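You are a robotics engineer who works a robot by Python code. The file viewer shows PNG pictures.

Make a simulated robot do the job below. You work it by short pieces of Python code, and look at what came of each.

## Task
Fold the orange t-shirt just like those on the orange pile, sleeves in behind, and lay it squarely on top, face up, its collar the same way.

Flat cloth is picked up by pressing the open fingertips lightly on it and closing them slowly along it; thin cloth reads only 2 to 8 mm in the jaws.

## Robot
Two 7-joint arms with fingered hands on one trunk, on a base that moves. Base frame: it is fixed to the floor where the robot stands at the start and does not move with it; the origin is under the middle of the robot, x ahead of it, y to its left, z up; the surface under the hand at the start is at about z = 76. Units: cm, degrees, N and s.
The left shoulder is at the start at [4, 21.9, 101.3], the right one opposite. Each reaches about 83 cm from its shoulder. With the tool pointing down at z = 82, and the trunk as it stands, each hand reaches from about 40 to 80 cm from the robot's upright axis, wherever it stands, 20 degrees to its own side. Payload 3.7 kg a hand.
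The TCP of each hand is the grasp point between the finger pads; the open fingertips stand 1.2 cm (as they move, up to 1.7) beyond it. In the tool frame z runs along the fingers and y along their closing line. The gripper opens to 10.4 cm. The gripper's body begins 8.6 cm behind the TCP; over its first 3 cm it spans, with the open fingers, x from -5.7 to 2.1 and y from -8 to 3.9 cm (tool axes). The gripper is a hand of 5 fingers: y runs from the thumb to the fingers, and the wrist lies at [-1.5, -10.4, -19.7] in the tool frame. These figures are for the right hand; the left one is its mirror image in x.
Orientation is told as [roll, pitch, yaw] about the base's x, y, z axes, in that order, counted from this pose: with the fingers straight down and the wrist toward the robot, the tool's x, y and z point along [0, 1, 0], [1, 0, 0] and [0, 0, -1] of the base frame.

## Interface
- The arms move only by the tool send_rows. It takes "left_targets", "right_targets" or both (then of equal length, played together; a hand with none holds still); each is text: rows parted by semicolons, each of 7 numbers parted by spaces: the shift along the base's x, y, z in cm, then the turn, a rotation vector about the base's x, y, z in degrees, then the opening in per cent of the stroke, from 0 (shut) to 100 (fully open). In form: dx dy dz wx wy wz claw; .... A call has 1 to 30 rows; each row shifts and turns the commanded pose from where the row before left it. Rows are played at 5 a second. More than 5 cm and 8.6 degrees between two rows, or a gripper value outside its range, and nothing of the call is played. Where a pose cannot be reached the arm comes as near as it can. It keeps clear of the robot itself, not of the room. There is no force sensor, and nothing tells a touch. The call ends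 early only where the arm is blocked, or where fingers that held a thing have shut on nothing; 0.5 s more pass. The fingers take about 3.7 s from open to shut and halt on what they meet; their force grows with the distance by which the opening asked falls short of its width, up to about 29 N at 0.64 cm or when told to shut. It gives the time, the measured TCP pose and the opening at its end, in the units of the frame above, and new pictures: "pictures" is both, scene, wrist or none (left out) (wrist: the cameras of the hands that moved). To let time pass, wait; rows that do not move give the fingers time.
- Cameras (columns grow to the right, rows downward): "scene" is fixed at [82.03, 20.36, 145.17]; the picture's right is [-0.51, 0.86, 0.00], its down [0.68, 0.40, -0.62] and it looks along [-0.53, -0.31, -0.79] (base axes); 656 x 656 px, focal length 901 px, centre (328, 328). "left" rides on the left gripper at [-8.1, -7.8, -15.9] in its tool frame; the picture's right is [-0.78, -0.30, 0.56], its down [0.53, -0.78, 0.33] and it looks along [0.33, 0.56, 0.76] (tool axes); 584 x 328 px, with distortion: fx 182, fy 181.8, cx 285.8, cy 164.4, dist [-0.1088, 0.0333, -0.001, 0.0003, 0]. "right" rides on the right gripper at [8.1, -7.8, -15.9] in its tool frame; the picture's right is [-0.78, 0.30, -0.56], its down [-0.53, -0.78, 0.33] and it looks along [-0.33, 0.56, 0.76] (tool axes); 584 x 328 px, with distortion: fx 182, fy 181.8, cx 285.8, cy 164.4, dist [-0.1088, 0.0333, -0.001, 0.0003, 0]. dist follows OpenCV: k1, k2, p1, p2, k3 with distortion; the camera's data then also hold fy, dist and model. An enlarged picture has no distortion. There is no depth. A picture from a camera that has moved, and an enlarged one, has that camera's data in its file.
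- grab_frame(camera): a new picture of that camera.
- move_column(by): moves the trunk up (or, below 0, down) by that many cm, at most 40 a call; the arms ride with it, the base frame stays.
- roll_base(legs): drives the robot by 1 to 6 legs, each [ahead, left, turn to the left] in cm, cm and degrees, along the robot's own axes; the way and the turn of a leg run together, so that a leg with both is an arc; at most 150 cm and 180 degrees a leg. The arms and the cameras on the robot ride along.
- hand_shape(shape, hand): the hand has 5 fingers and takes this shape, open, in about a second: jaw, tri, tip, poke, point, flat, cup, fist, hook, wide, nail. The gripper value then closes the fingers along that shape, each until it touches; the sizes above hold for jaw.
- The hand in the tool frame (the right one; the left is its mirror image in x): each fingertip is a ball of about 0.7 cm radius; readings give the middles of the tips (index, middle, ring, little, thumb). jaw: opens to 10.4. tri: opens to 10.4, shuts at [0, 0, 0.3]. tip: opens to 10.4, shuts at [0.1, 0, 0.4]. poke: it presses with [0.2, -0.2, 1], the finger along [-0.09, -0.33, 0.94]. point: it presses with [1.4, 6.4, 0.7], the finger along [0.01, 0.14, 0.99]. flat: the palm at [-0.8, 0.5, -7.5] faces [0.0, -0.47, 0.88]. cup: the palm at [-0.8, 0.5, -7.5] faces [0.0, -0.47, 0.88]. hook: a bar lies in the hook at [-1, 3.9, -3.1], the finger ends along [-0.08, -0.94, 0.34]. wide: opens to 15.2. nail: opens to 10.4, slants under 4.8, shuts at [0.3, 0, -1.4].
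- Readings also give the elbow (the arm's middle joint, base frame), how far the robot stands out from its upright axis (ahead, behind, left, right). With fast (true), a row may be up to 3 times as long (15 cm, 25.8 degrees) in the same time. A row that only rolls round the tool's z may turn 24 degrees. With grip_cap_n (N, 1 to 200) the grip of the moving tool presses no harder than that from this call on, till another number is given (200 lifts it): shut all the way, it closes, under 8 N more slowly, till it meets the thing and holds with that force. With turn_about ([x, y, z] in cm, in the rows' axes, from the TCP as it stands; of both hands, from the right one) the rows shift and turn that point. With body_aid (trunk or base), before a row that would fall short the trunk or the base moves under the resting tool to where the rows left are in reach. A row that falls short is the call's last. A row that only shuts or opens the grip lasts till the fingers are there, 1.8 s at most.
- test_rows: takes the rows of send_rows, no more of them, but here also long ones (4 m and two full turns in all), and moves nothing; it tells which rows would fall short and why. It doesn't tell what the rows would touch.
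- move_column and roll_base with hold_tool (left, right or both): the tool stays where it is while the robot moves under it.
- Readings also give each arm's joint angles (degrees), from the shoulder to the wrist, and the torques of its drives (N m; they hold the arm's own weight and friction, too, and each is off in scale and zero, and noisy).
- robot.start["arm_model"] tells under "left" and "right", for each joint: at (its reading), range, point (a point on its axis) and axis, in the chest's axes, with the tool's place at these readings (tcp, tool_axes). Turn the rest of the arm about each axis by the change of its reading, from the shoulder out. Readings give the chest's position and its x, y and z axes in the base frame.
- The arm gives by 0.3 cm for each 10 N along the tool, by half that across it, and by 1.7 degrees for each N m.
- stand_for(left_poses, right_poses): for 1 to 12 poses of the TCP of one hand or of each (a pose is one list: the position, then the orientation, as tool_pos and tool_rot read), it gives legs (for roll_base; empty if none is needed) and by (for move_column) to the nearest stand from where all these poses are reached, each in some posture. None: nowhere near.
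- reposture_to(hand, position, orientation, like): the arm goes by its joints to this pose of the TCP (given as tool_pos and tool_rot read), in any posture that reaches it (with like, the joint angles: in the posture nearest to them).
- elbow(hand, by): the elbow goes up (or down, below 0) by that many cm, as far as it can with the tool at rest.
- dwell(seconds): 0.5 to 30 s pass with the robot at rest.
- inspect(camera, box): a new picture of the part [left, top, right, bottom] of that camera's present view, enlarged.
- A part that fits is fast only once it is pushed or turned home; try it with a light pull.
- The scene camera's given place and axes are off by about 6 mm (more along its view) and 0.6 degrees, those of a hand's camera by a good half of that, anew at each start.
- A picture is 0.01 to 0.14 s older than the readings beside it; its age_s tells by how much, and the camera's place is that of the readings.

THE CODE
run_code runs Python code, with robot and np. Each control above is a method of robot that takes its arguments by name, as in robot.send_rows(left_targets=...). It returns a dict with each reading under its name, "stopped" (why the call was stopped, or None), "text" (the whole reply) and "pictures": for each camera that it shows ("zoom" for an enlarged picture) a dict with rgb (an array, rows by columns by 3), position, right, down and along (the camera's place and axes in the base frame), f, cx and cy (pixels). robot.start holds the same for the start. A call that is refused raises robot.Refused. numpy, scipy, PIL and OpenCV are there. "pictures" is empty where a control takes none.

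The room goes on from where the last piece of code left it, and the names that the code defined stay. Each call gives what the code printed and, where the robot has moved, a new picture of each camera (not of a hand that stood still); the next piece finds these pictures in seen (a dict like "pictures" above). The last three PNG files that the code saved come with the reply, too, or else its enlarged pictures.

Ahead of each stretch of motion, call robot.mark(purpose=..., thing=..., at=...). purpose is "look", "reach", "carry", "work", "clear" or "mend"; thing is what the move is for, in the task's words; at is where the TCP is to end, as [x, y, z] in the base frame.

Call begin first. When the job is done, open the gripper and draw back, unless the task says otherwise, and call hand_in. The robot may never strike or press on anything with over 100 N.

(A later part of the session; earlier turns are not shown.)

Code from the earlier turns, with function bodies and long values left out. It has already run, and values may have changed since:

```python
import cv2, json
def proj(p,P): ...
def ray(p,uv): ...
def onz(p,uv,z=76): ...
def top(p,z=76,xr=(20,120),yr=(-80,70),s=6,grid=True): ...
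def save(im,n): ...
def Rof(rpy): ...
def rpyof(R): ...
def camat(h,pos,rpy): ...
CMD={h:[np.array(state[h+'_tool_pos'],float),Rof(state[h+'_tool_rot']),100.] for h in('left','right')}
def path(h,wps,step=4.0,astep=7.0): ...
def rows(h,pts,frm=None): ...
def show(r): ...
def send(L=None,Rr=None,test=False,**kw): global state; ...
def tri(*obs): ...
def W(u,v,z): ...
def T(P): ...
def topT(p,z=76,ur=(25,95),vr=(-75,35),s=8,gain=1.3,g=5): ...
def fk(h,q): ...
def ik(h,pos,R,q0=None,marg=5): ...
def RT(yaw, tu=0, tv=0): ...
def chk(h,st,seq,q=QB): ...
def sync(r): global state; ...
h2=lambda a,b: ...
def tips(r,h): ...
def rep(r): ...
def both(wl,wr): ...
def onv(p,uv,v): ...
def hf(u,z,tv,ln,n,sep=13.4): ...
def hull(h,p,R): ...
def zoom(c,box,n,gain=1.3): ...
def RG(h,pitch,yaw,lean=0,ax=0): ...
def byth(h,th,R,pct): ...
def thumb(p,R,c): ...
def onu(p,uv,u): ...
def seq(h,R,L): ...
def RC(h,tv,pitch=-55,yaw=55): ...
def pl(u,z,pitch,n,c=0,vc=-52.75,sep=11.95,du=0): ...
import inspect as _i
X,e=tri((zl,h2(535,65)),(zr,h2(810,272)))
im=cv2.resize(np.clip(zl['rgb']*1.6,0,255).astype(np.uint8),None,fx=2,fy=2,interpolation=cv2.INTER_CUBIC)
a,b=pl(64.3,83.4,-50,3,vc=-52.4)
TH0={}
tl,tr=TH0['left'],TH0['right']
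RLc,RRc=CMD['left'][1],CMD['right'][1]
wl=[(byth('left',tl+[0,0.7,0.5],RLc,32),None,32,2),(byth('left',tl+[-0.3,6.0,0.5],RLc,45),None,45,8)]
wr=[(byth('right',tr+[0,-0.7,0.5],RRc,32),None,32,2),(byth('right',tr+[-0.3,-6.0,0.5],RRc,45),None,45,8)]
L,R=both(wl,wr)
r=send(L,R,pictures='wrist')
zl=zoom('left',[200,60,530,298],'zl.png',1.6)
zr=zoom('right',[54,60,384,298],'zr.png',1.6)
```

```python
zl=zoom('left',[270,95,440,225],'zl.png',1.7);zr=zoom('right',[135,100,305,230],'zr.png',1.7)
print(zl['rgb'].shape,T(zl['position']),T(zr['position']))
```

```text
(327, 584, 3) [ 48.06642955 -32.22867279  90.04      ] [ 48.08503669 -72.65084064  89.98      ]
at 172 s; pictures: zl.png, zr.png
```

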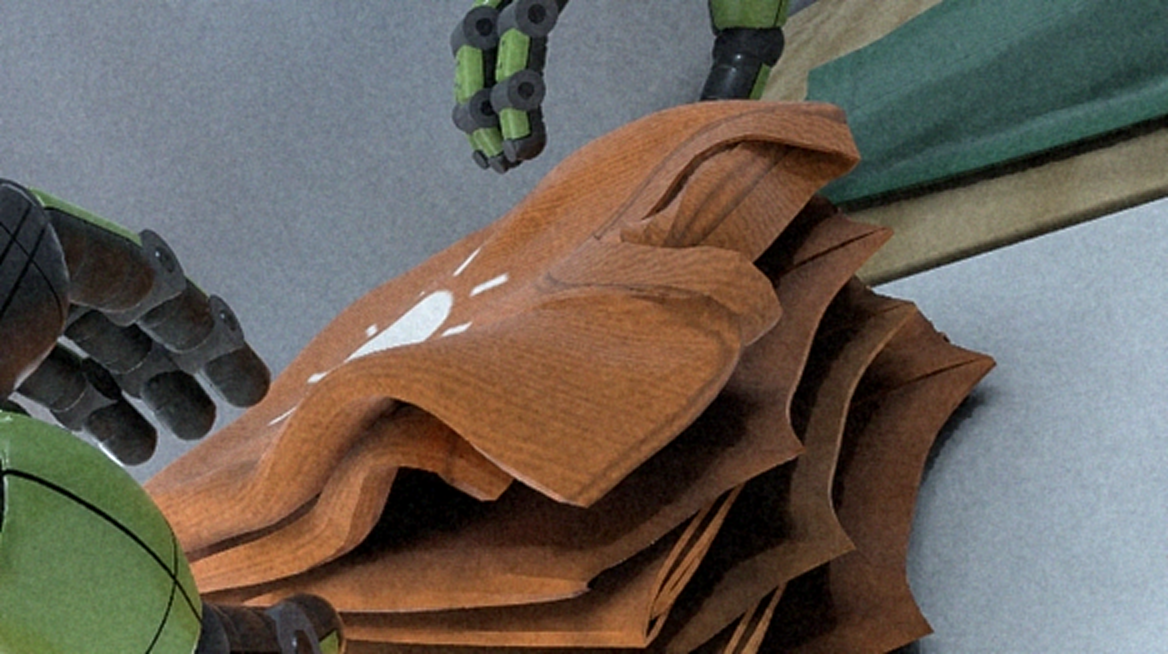

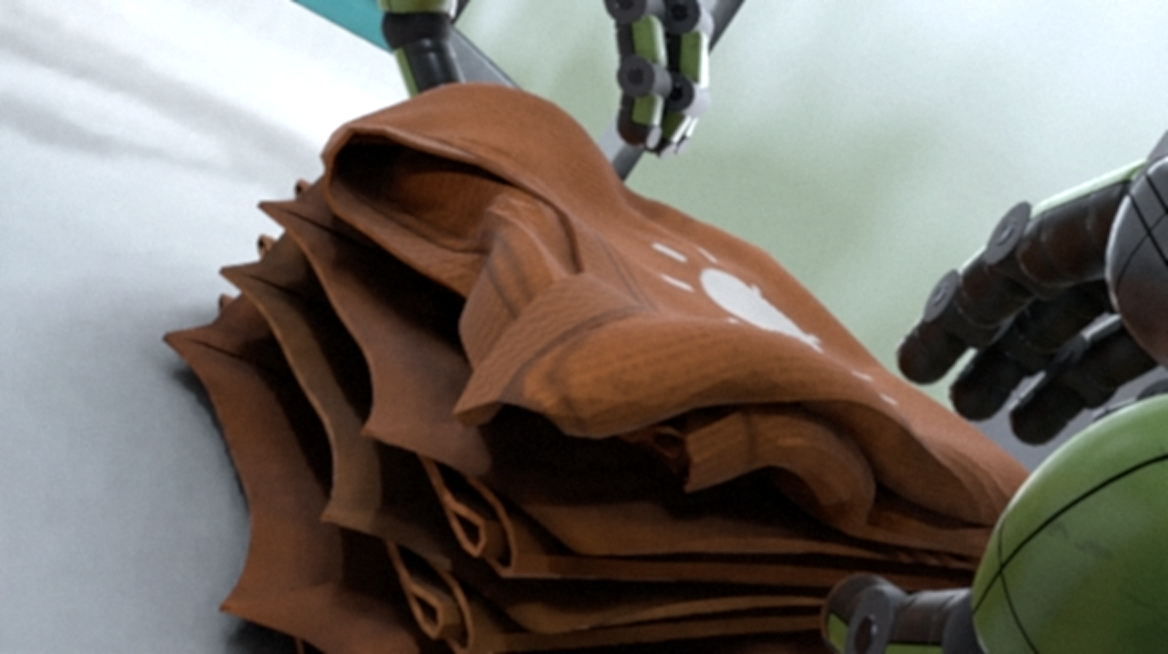

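```python
robot.mark(purpose='reach',thing='folded orange t-shirt (shoulders, to smooth)',at=W(62,-63,96).round(1).tolist())
wl=[(W(64,-40.5,90),RG('left',-43,55),40,2),(W(62,-42,96),RG('left',-20,55),10,5)]
wr=[(W(64,-64.3,90),RG('right',-43,55),40,2),(W(62,-63,96),RG('right',-20,55),10,5)]
L,R=both(wl,wr)
t=send(L,R,test=True)
if 'every row is in reach' in t['text']:
    r=send(L,R,pictures='wrist');rep(r)
    print(r['left_elbow'] if 'left_elbow' in r else r.keys())
    for h in ('left','right'):
        p=r['pictures'][h];print(h,T(p['position']).round(1),[proj(p,W(u,v,83)).round() for u,v in((54,-42),(54,-63),(81,-42),(81,-63))])
```

```text
every row is in reach
left fingertips at the last pose, as now bent (base frame): [[72.5, -26.9, 96.8], [73.6, -25.7, 96.8], [74.6, -24.3, 97.2], [75.4, -23.0, 98.4], [68.4, -22.7, 94.7]]
right fingertips at the last pose, as now bent (base frame): [[76.5, -41.8, 96.8], [78.1, -42.4, 96.8], [79.6, -43.0, 97.2], [81.0, -43.7, 98.4], [75.1, -47.5, 94.8]]
t 174.0 | stopped None | left_tool_pos [70.56, -24.49, 96.17] | left_tool_rot [0.0, -19.9, -40.0] | left_finger_gap 1.27 | right_tool_pos [76.04, -44.83, 96.14] | right_tool_rot [0.1, -20.2, 70.0] | right_finger_gap 1.33 | 
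left T [ 61.82 -41.92  96.17] err [-0.18  0.08  0.17] rot err [ 0.1  0.1 -0. ] gap 1.27
  tips [[62.05, -43.28, 96.26], [63.48, -42.31, 96.18], [64.83, -41.36, 96.64], [65.8, -40.33, 97.77], [61.2, -41.04, 95.58]]
  local [[-0.59, 1.2, 0.34], [1.14, 1.2, 0.42], [2.79, 1.36, -0.01], [4.17, 1.47, -1.17], [0.0, -1.21, 0.19]]
  q [44.9, 36.3, -33.7, 94.9, 74.3, -60.2, -22.5] tq [8.36, 2.79, 6.67, 4.84, 0.51, 0.98, -0.14]
right T [ 61.85 -62.98  96.14] err [-0.15  0.02  0.14] rot err [0.2 0.  0. ] gap 1.33
  tips [[62.13, -61.53, 96.19], [63.53, -62.55, 96.26], [64.66, -63.55, 96.53], [65.8, -64.54, 97.7], [61.28, -63.88, 95.51]]
  local [[0.6, 1.29, 0.42], [-1.13, 1.28, 0.34], [-2.63, 1.21, 0.02], [-4.13, 1.47, -1.13], [-0.05, -1.21, 0.23]]
  q [56.6, 40.3, -53.4, 93.1, 81.4, -48.2, -18.9] tq [15.47, 2.04, 7.02, 2.38, 0.31, 0.94, 0.08]
[32.2, -5.52, 100.69]
left [ 47.8 -36.2 108.4] [array([401., 251.]), array([411., 126.]), array([264., 221.]), array([297., 148.])]
right [ 47.8 -68.9 108.3] [array([160., 127.]), array([170., 252.]), array([274., 149.]), array([307., 222.])]
at 174 s; pictures: scene, right, left
```

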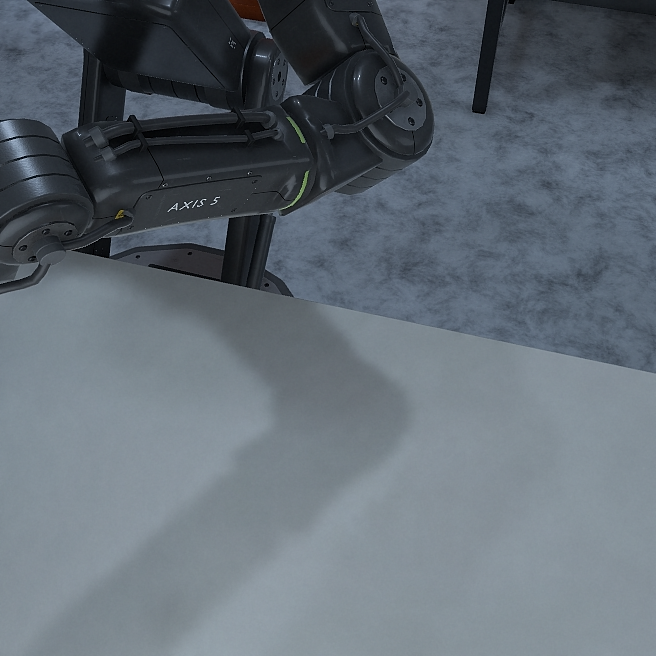

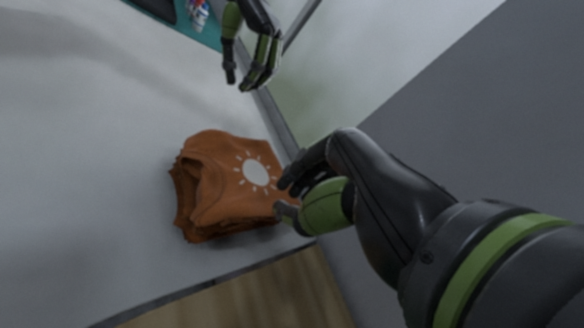

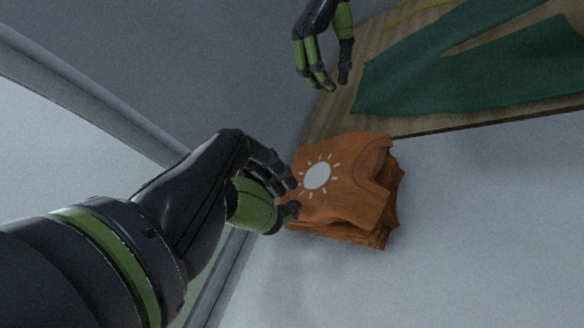

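```python
zl=zoom('left',[265,120,420,260],'zl.png',1.8);zr=zoom('right',[155,118,310,258],'zr.png',1.8)
save(np.hstack([topT(z,84,(52,84),(-67,-38),18,1.8,2) for z in (zl,zr)]),'t.png')
```

```text
at 174 s; pictures: zl.png, zr.png, t.png
```

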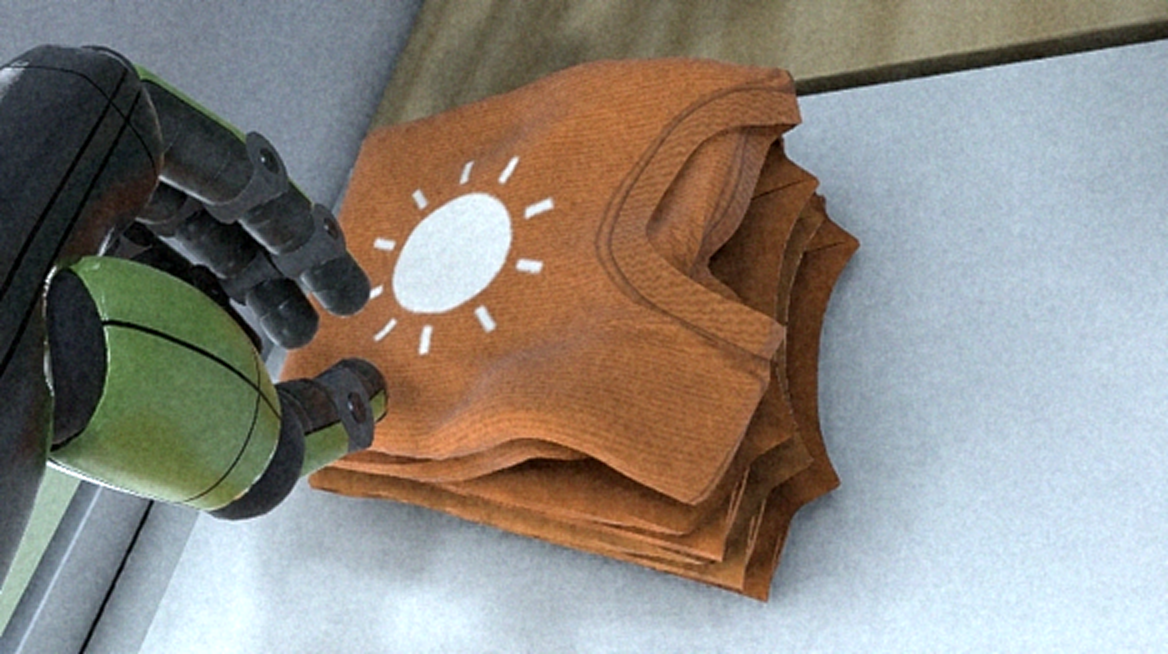

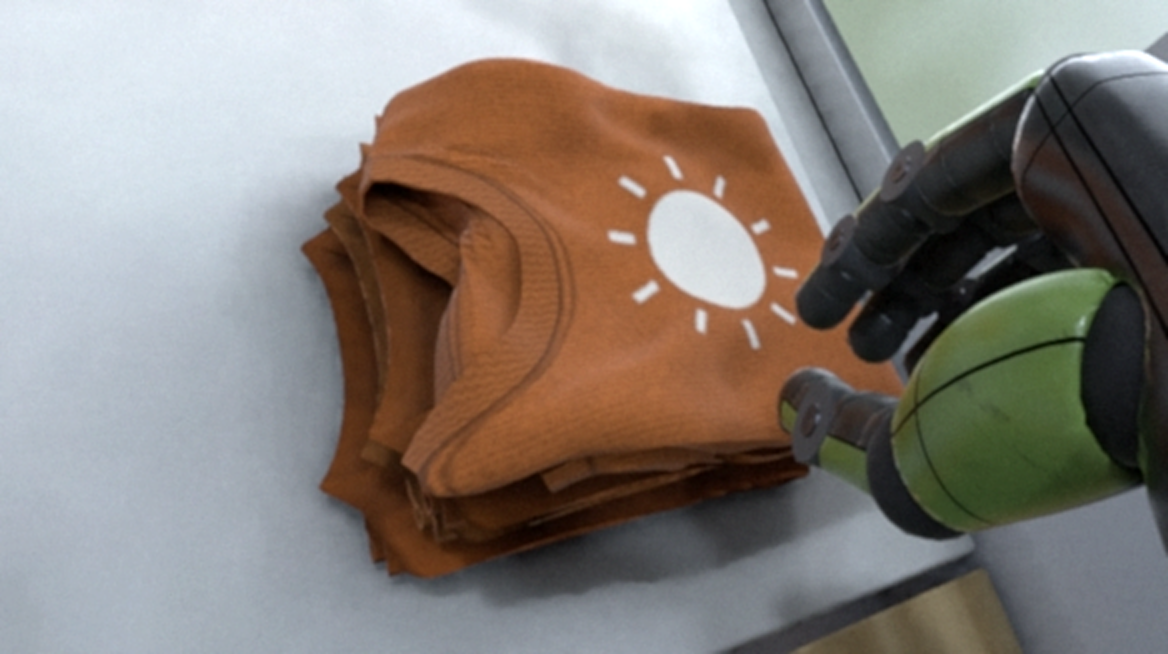

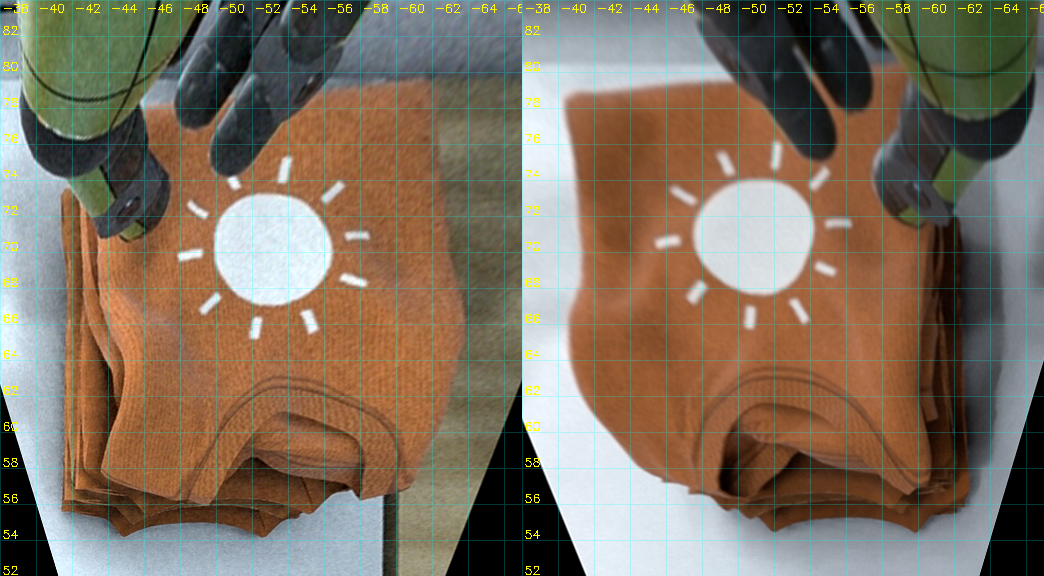

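```python
for n,a,b in [('sun',(452,253),(706,249)),('ray nearL',(529,266),(621,237)),('ray nearR',(539,208),(646,292)),('ray L1',(485,319),(632,186)),('ray L2',(426,340),(673,167)),('ray L3',(386,330),(719,187)),('ray R1',(509,170),(701,321)),('ray R2',(467,172),(752,333)),('ray R3',(420,199),(783,313)),('ray far',(384,244),(785,273)),
  ('crestL',(535,440),(500,60)),('crestR',(640,60),(620,448)),('tipL',(783,330),(368,180)),('tipR',(802,122),(402,462)),('shL',(697,503),(383,113)),('shR',(790,72),(440,495)),('pleat',(700,258),(463,235)),('neckfront',(648,232),(520,280)),('foldR',(368,133),(900,385)),('foldL',(282,378),(757,108)),('pile tipR',(818,185),(370,432)),('bot L',(839,486),(302,246)),('bot R',(859,245),(320,487))]:
    X,e=tri((zl,h2(*a)),(zr,h2(*b)));print(n,T(X).round(1),e)
print({k:r[k] for k in r if k not in('pictures','text')})
```

```text
sun [ 69.1 -52.2  85.4] [0.28, 0.28]
ray nearL [ 65.3 -51.6  85. ] [0.24, 0.24]
ray nearR [ 65.5 -54.3  85.2] [0.25, 0.25]
ray L1 [ 66.4 -49.   85.3] [0.27, 0.27]
ray L2 [ 68.7 -47.8  85.6] [0.3, 0.3]
ray L3 [ 71.4 -48.4  85.3] [0.3, 0.3]
ray R1 [ 67.1 -56.1  85.9] [0.26, 0.26]
ray R2 [ 69.7 -56.6  85.6] [0.3, 0.3]
ray R3 [ 72.2 -55.5  85.4] [0.28, 0.28]
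ray far [ 73.7 -53.1  85.1] [0.27, 0.27]
crestL [ 61.5 -43.9  86.5] [0.21, 0.21]
crestR [ 62.  -60.8  86.2] [0.2, 0.2]
tipL [ 56.2 -49.4  84.4] [0.33, 0.33]
tipR [ 56.7 -59.1  82.9] [0.19, 0.19]
shL [ 58.2 -44.1  82.4] [0.08, 0.08]
shR [ 57.1 -60.7  84. ] [0.3, 0.3]
pleat [ 58.9 -51.8  84.8] [0.33, 0.33]
neckfront [ 61.  -53.3  84.4] [0.18, 0.18]
foldR [ 76.9 -59.8  86.2] [0.23, 0.23]
foldL [ 73.7 -44.7  87.6] [0.24, 0.24]
pile tipR [ 56.5 -57.3  81.2] [0.2, 0.2]
bot L [ 56.2 -47.2  77.2] [0.21, 0.21]
bot R [ 56.1 -57.3  77. ] [0.19, 0.19]
{'stopped': None, 't': 174.0, 'left_tool_pos': [70.56, -24.49, 96.17], 'left_tool_rot': [0.0, -19.9, -40.0], 'left_finger_gap': 1.27, 'left_shape': 'jaw', 'left_fingertips': [[-0.59, 1.2, 0.34], [1.14, 1.2, 0.42], [2.79, 1.36, -0.01], [4.17, 1.47, -1.17], [0.0, -1.21, 0.19]], 'left_joint angles': [44.9, 36.3, -33.7, 94.9, 74.3, -60.2, -22.5], 'left_joint torques': [8.36, 2.79, 6.67, 4.84, 0.51, 0.98, -0.14], 'left_elbow': [32.2, -5.52, 100.69], 'right_tool_pos': [76.04, -44.83, 96.14], 'right_tool_rot': [0.1, -20.2, 70.0], 'right_finger_gap': 1.33, 'right_shape': 'jaw', 'right_fingertips': [[0.6, 1.29, 0.42], [-1.13, 1.28, 0.34], [-2.63, 1.21, 0.02], [-4.13, 1.47, -1.13], [-0.05, -1.21, 0.23]], 'right_joint angles': [56.6, 40.3, -53.4, 93.1, 81.4, -48.2, -18.9], 'right_joint torques': [15.47, 2.04, 7.02, 2.38, 0.31, 0.94, 0.08], 'right_elbow': [53.81, -83.7, 105.22], "left joints allow a turn about the tool's z of": [150.0, -110.0], "right joints allow a turn about the tool's z of": [180.0, -150.0], 'trunk travel left (down, up)': [-41.7, 5.4], 'robot x, y, heading': [18.84, -49.95, 14.2], 'stands out': [62.0, 33.0, 48.0, 49.0], 'chest position': [19.19, -49.81, 118.01], 'chest axes': [[0.9702, 0.2421, -0.0027], [-0.2421, 0.9702, 0.0],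 [0.0026, 0.0006, 1.0]]}
at 174 s; pictures: none, as the robot has not moved
```

```python
PY=62
Rl,Rr_=RG('left',-22,PY),RG('right',-22,PY)
wl=[(W(60.5,-39.5,90),Rl,30,4)];wr=[(W(60.5,-65.3,90),Rr_,30,4)]
L,R=both(wl+[(W(59.5,-41.5,78),Rl,30)],wr+[(W(59.5,-63.3,78),Rr_,30)])
t=send(L,R,test=True)
if 'every row is in reach' in t['text']:
    robot.mark(purpose='reach',thing='folded orange t-shirt (shoulders, to smooth)',at=W(60.5,-65.3,90).round(1).tolist())
    L,R=both(wl,wr);r=send(L,R,pictures='none')
    r=robot.hand_shape(shape='flat',hand='left');r=robot.hand_shape(shape='flat',hand='right')
    rep(r);print(r['text'][:1500])
```

```text
every row is in reach
left fingertips at the last pose, as now bent (base frame): [[68.5, -26.0, 78.2], [69.7, -24.9, 78.2], [70.9, -23.7, 78.6], [71.8, -22.5, 79.8], [67.4, -23.9, 77.5]]
right fingertips at the last pose, as now bent (base frame): [[73.4, -44.3, 78.2], [75.1, -44.7, 78.2], [76.6, -45.2, 78.6], [78.0, -45.8, 79.8], [73.5, -46.7, 77.5]]
t 176.0 | stopped None | left_tool_pos [68.53, -22.51, 90.13] | left_tool_rot [-0.2, -21.7, -47.0] | left_finger_gap 2.98 | right_tool_pos [75.18, -47.39, 90.14] | right_tool_rot [0.1, -21.9, 77.1] | right_finger_gap 2.94 | 
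left T [ 60.36 -39.48  90.12] err [-0.14  0.02  0.12] rot err [ 0.2  0.3 -0. ] gap 0.0
  tips [[62.98, -47.11, 96.01], [65.62, -47.04, 95.81], [67.07, -45.11, 95.76], [67.92, -41.98, 96.33], [58.43, -44.42, 96.54]]
  local [[-1.27, 9.58, -2.52], [1.09, 10.6, -1.91], [3.28, 9.63, -2.24], [5.49, 7.65, -3.65], [-4.03, 5.59, -4.68]]
  q [37.1, 37.7, -31.0, 89.0, 86.1, -58.0, -43.1] tq [8.12, 4.02, 6.2, 5.49, 0.79, 0.74, -0.1]
right T [ 60.35 -65.24  90.15] err [-0.15  0.06  0.15] rot err [-0.1  0.1  0.1] gap 9.6
  tips [[62.98, -57.73, 95.72], [65.42, -57.98, 95.05], [67.01, -59.7, 95.57], [67.68, -62.95, 95.83], [57.97, -60.18, 96.43]]
  local [[1.2, 9.38, -2.23], [-1.08, 9.99, -1.27], [-3.29, 9.46, -2.04], [-5.4, 7.18, -3.24], [4.48, 5.46, -4.57]]
  q [48.0, 41.5, -50.2, 87.6, 94.7, -47.1, -42.3] tq [13.9, 3.64, 7.06, 3.36, 0.7, 0.94, -0.04]
t: 177.8
left_tool_pos: [68.52, -22.51, 90.12]
left_tool_rot: [-0.1, -21.7, -47.0]
left_finger_gap: 0.0
left_shape: flat
left_fingertips: [[-1.27, 9.58, -2.52], [1.09, 10.6, -1.91], [3.28, 9.63, -2.24], [5.49, 7.65, -3.65], [-4.03, 5.59, -4.68]]
left_joint angles: [37.1, 37.7, -31.0, 89.0, 86.1, -58.0, -43.1]
left_joint torques: [8.12, 4.02, 6.2, 5.49, 0.79, 0.74, -0.1]
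left_elbow: [29.3, -5.49, 98.6]
right_tool_pos: [75.18, -47.4, 90.15]
right_tool_rot: [0.1, -21.9, 77.1]
right_finger_gap: 9.6
right_shape: flat
right_fingertips: [[1.2, 9.38, -2.23], [-1.08, 9.99, -1.27], [-3.29, 9.46, -2.04], [-5.4, 7.18, -3.24], [4.48, 5.46, -4.57]]
right_joint angles: [48.0, 41.5, -50.2, 87.6, 94.7, -47.1, -42.3]
right_joint torques: [13.9, 3.64, 7.06, 3.36, 0.7, 0.94, -0.04]
right_elbow: [51.61, -84.8, 102.4]
trunk travel left (down, up): [-41.7, 5.4]
robot x, y, heading: [18.84, -49.95, 14.2]
stands out: [63.0, 33.0, 48.0, 50.0]
chest position: [19.16, -49.81, 118.01]
chest axes: [[0.9702, 0.2422, -0.0025], [-0.2422, 0.9702, -0.0001], [0.0024, 0.0007, 1.0]]
at 178 s; pictures: scene, right, left
```

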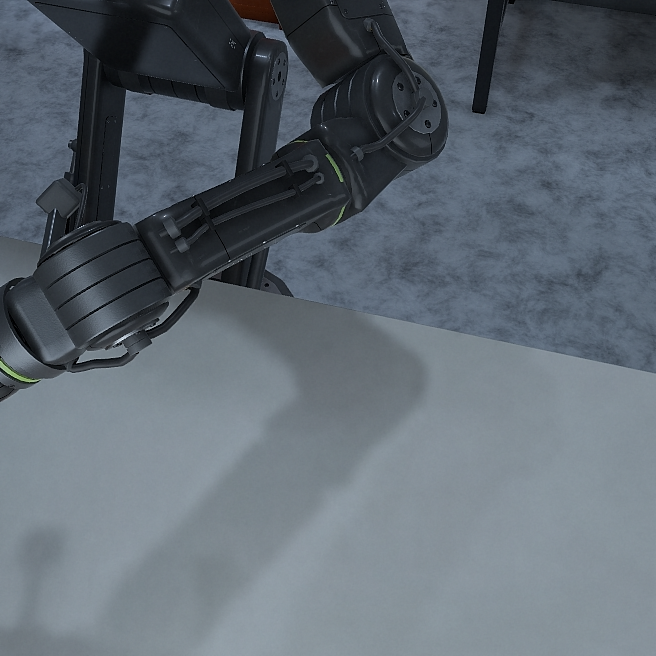

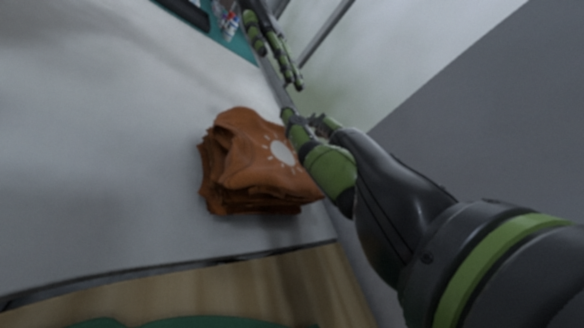

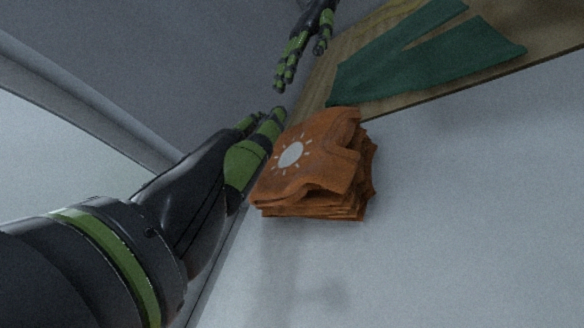

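```python
for h in ('left','right'): CMD[h][2]=100
Rl,Rr_=RG('left',-25,PY),RG('right',-25,PY)
def bymid(h,p,Rm):
    s=1 if h=='right' else -1
    return W(*p)-Rm@np.array([-1.09*s,10.6,-1.91])
def pp(u,dv,z,n): return (bymid('left',(u,-52.4+dv,z),Rl),Rl,100,n),(bymid('right',(u,-52.4-dv,z),Rr_),Rr_,100,n)
seq=[pp(65.2,2.6,87.6,4),pp(64.8,3.1,85.6,4)]
L,R=both([s[0] for s in seq],[s[1] for s in seq])
t=send(L,R,test=True)
print(hull('left',*L[-1][:2]))
if 'every row is in reach' in t['text']:
    robot.mark(purpose='work',thing='folded orange t-shirt (smooth the shoulders)',at=seq[-1][1][0].round(1).tolist())
    r=send(L,R,pictures='wrist');rep(r)
    zl=zoom('left',[200,60,450,240],'zl.png',1.7);zr=zoom('right',[124,60,374,240],'zr.png',1.7)
```

```text
every row is in reach
left fingertips at the last pose, as now bent (base frame): [[72.7, -31.6, 85.8], [75.2, -30.9, 85.7], [76.0, -28.7, 85.6], [76.1, -25.4, 86.0], [67.6, -30.2, 86.1]]
right fingertips at the last pose, as now bent (base frame): [[74.3, -37.5, 85.5], [76.8, -37.1, 84.9], [78.7, -38.4, 85.3], [80.2, -41.3, 85.5], [70.2, -41.3, 86.0]]
{'cam': [46.1, -33.7, 90.5], 'b1': [57.5, -43.1, 88.8], 'b2': [52.5, -33.6, 83.8], 'b3': [58.9, -45.7, 85.1], 'b4': [54.7, -37.7, 80.9], 'wrist': [52.7, -25.7, 92.8]}
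t 179.8 | stopped None | left_tool_pos [68.45, -25.18, 79.59] | left_tool_rot [0.1, -25.1, -47.1] | left_finger_gap 0.0 | right_tool_pos [73.75, -45.21, 79.52] | right_tool_rot [-0.1, -25.0, 77.2] | right_finger_gap 9.6 | 
left T [ 59.6  -42.04  79.59] err [-0.11  0.    0.2 ] rot err [-0.  -0.1 -0.1] gap 0.0
  tips [[62.03, -49.36, 85.93], [64.67, -49.3, 85.82], [66.1, -47.33, 85.5], [66.96, -44.22, 86.15], [57.47, -46.65, 86.19]]
  local [[-1.27, 9.58, -2.52], [1.09, 10.6, -1.91], [3.27, 9.5, -2.07], [5.49, 7.65, -3.65], [-4.03, 5.59, -4.68]]
  q [27.7, 30.1, -30.8, 78.7, 88.9, -49.1, -61.2] tq [7.64, 3.31, 5.02, 6.61, 0.78, 0.5, -0.03]
right T [ 59.54 -62.76  79.52] err [-0.17  0.    0.13] rot err [-0.  -0.1  0.2] gap 9.6
  tips [[62.0, -55.41, 85.76], [64.59, -55.43, 85.65], [66.14, -57.34, 85.9], [67.01, -60.6, 86.02], [57.38, -58.12, 86.13]]
  local [[1.24, 9.57, -2.43], [-1.06, 10.6, -1.82], [-3.32, 9.83, -2.45], [-5.61, 7.63, -3.6], [4.06, 5.6, -4.69]]
  q [37.1, 33.9, -49.5, 77.2, 99.4, -38.9, -61.0] tq [12.66, 2.92, 5.72, 4.05, 0.66, 0.55, 0.02]
at 180 s; pictures: scene, right, left, zl.png, zr.png
```

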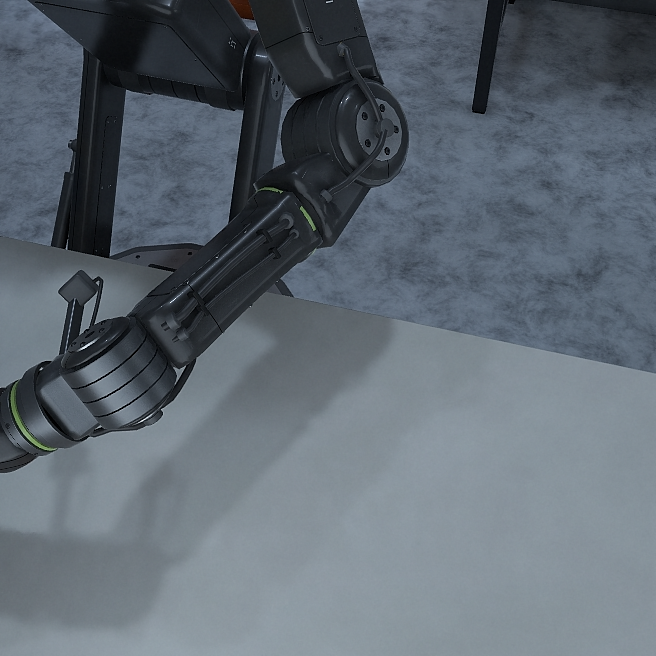

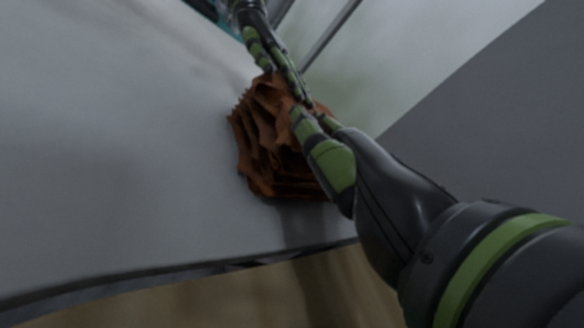

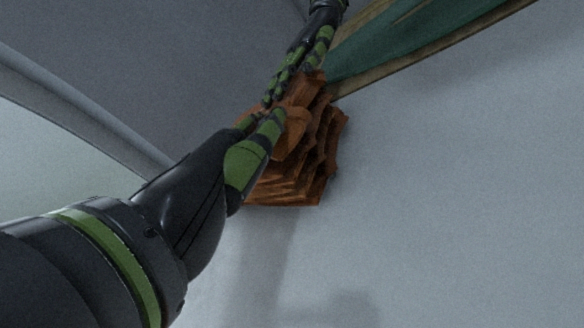

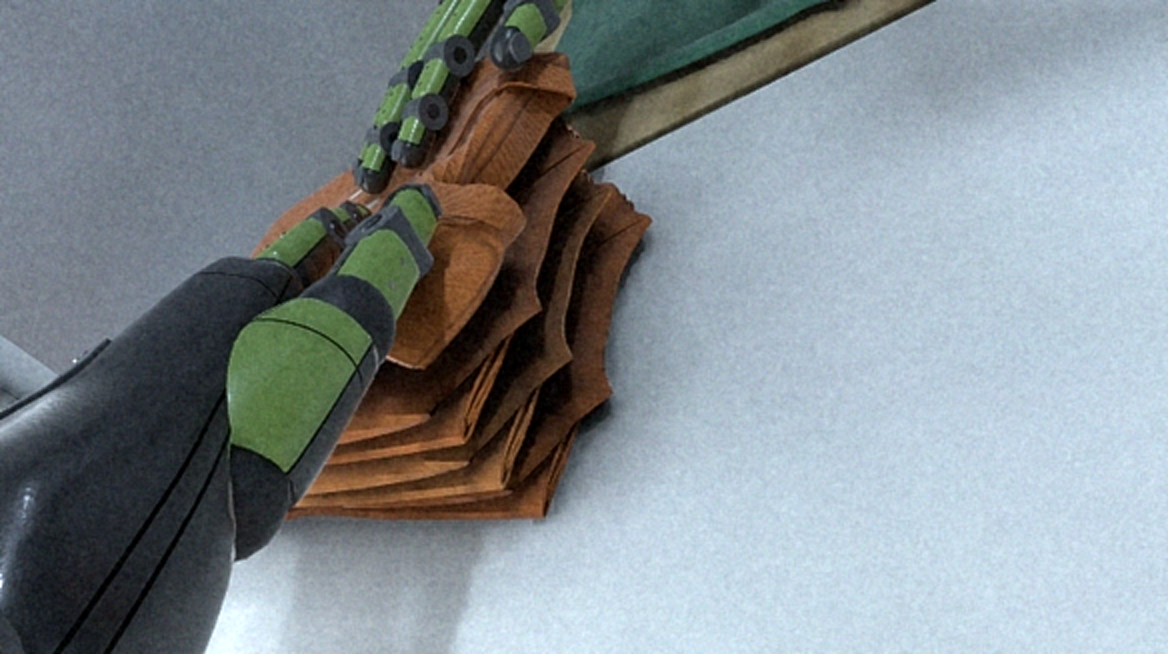

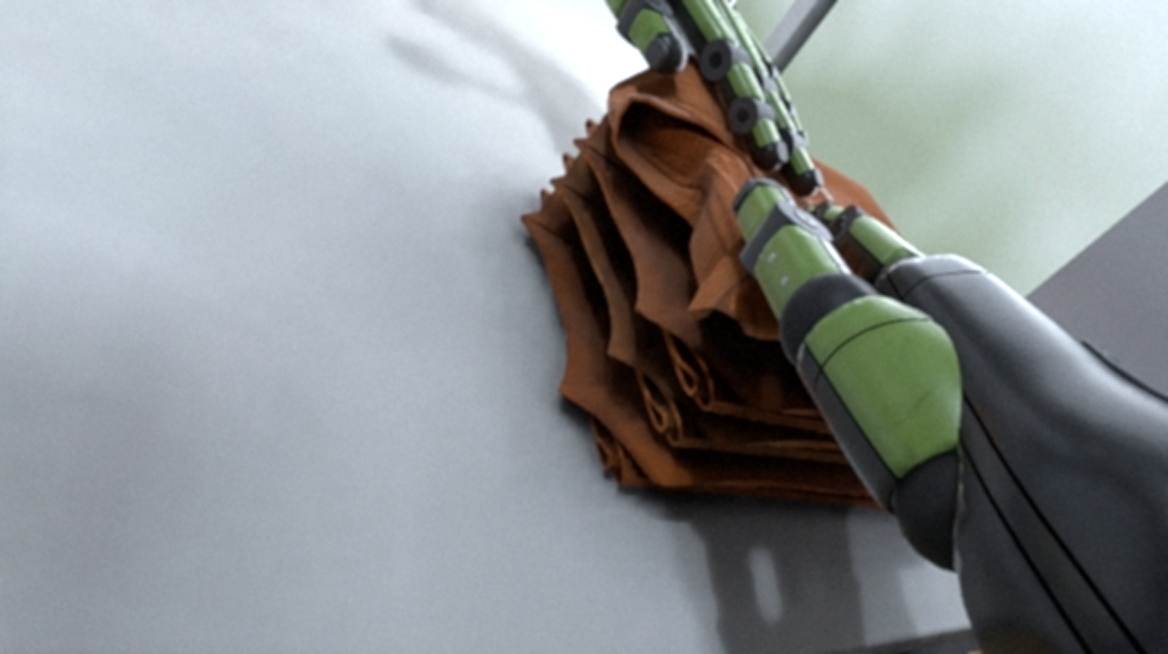

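```python
seq=[pp(64.1,4.3,84.0,6)]
L,R=both([s[0] for s in seq],[s[1] for s in seq])
r=send(L,R,pictures='wrist');rep(r)
zl=zoom('left',[220,50,420,210],'zl.png',1.7);zr=zoom('right',[154,50,354,210],'zr.png',1.7)
```

```text
t 181.5 | stopped None | left_tool_pos [67.48, -24.26, 77.98] | left_tool_rot [0.2, -25.2, -47.2] | left_finger_gap 0.0 | right_tool_pos [73.42, -46.48, 78.17] | right_tool_rot [-0.3, -25.2, 77.3] | right_finger_gap 0.0 | 
left T [ 58.9  -40.9   77.98] err [-0.1  -0.06  0.19] rot err [-0.  -0.3 -0.1] gap 0.0
  tips [[61.37, -48.19, 84.48], [63.8, -48.17, 84.53], [65.48, -46.44, 85.28], [66.25, -43.09, 84.56], [56.75, -45.5, 84.58]]
  local [[-1.21, 9.65, -2.65], [0.95, 10.67, -2.21], [3.24, 10.32, -3.2], [5.49, 7.65, -3.65], [-4.03, 5.59, -4.68]]
  q [25.6, 30.4, -29.5, 77.3, 91.1, -49.1, -65.5] tq [6.49, 4.05, 4.37, 5.14, 0.3, 0.18, -0.04]
right T [ 58.89 -63.9   78.17] err [-0.12  0.06  0.38] rot err [ 0.1 -0.3  0.2] gap 0.0
  tips [[61.48, -56.5, 84.54], [63.85, -56.57, 84.54], [65.4, -58.54, 84.59], [66.33, -61.75, 84.7], [56.7, -59.27, 84.78]]
  local [[1.13, 9.73, -2.47], [-1.0, 10.67, -2.01], [-3.29, 9.76, -2.48], [-5.61, 7.63, -3.6], [4.06, 5.6, -4.69]]
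  q [34.7, 34.3, -47.7, 76.2, 101.6, -39.3, -65.5] tq [10.74, 4.7, 4.98, 2.4, 0.28, 0.07, -0.02]
at 182 s; pictures: scene, right, left, zl.png, zr.png
```

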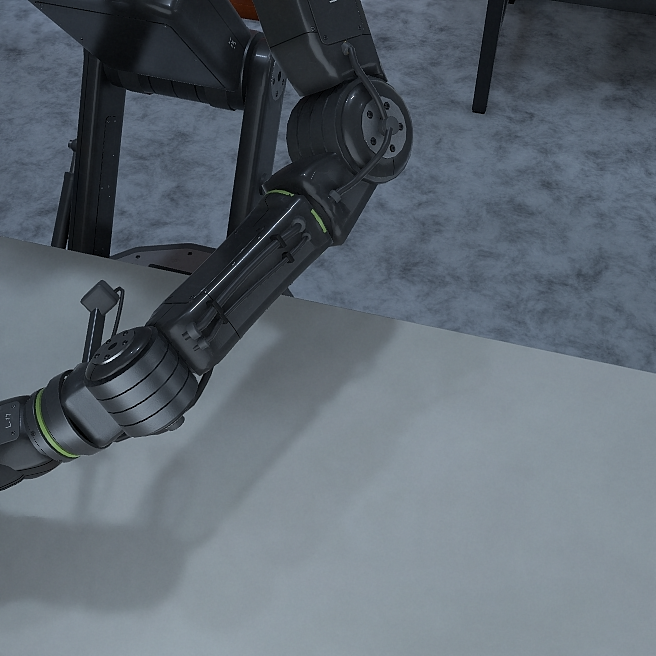

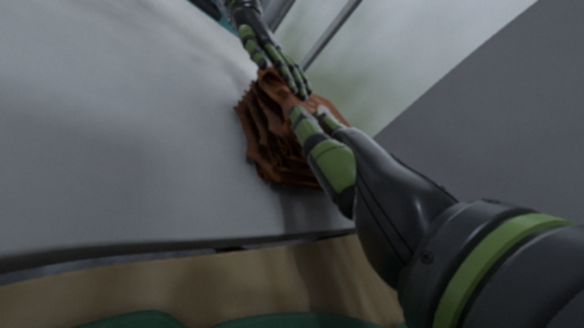

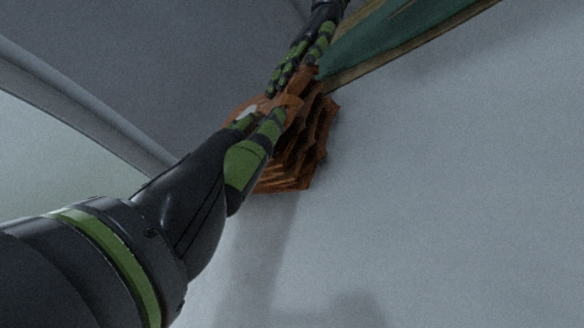

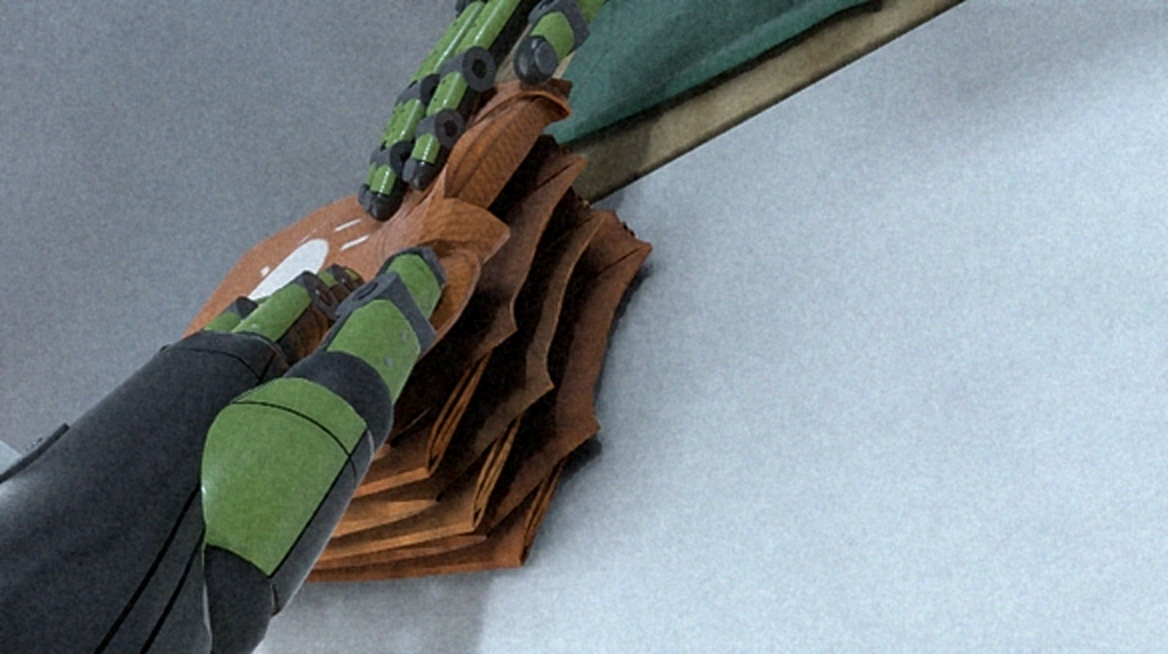

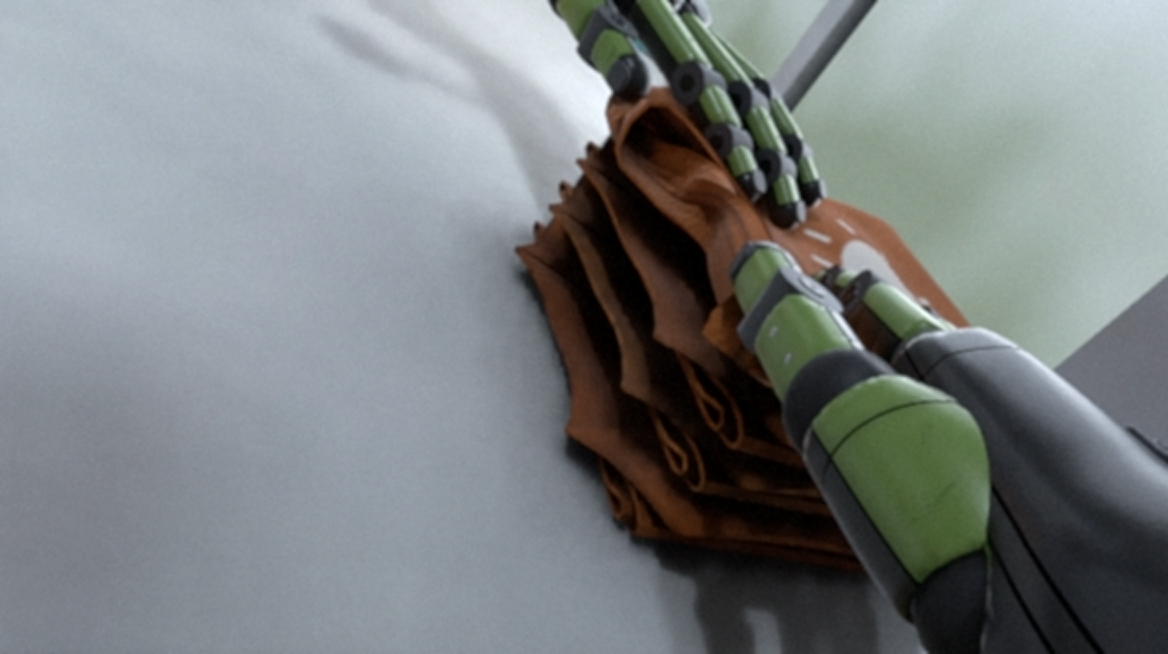

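```python
robot.mark(purpose='clear',thing='folded orange t-shirt',at=W(60,-66,93).round(1).tolist())
a,b=pp(63.9,5.0,86.0,3)
wl=[a,(W(60,-39,93),RG('left',-18,58),100,5)];wr=[b,(W(60,-65.8,93),RG('right',-18,58),100,5)]
L,R=both(wl,wr)
r=send(L,R,pictures='wrist');rep(r)
def boxof(h,pic,m=6):
    q=np.array([proj(pic,W(u,v,z)) for u in (54,81) for v in (-42,-63) for z in (77,86)])
    return [int(max(0,q[:,0].min()-m)),int(max(0,q[:,1].min()-m)),int(min(584,q[:,0].max()+m)),int(min(328,q[:,1].max()+m))]
zl=zoom('left',boxof('left',r['pictures']['left'],0),'zl.png',1.8);zr=zoom('right',boxof('right',r['pictures']['right'],0),'zr.png',1.8)
save(np.hstack([topT(z,84.5,(52,84),(-67,-38),18,1.8,2) for z in (zl,zr)]),'t.png')
```

```text
t 183.7 | stopped None | left_tool_pos [67.93, -22.18, 93.13] | left_tool_rot [-0.1, -18.0, -42.8] | left_finger_gap 0.0 | right_tool_pos [74.91, -48.06, 93.17] | right_tool_rot [-0.1, -18.0, 73.0] | right_finger_gap 9.6 | 
left T [ 59.87 -39.01  93.13] err [-0.13 -0.01  0.13] rot err [-0.1  0.1  0.2] gap 0.0
  tips [[63.26, -46.67, 98.02], [65.86, -46.48, 98.25], [67.3, -44.52, 98.38], [67.8, -41.28, 98.96], [58.53, -44.42, 99.32]]
  local [[-1.22, 9.4, -2.09], [1.08, 10.63, -1.93], [3.34, 9.82, -2.34], [5.49, 7.65, -3.65], [-4.03, 5.59, -4.68]]
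  q [40.3, 40.3, -32.5, 95.1, 79.8, -60.2, -30.0] tq [7.81, 3.75, 6.74, 4.62, 0.69, 0.93, -0.14]
right T [ 59.92 -65.81  93.17] err [-0.08 -0.01  0.17] rot err [-0.  -0.1 -0. ] gap 9.6
  tips [[63.46, -58.04, 98.47], [65.77, -58.35, 98.19], [67.22, -60.38, 98.47], [67.93, -63.57, 98.96], [58.52, -60.37, 99.35]]
  local [[1.11, 9.69, -2.43], [-1.01, 10.52, -1.86], [-3.32, 9.7, -2.41], [-5.61, 7.63, -3.6], [4.06, 5.6, -4.69]]
  q [52.7, 44.3, -52.6, 93.6, 86.9, -48.9, -27.4] tq [13.24, 3.02, 7.65, 2.42, 0.53, 1.06, 0.02]
at 184 s; pictures: scene, right, left, zl.png, zr.png, t.png
```

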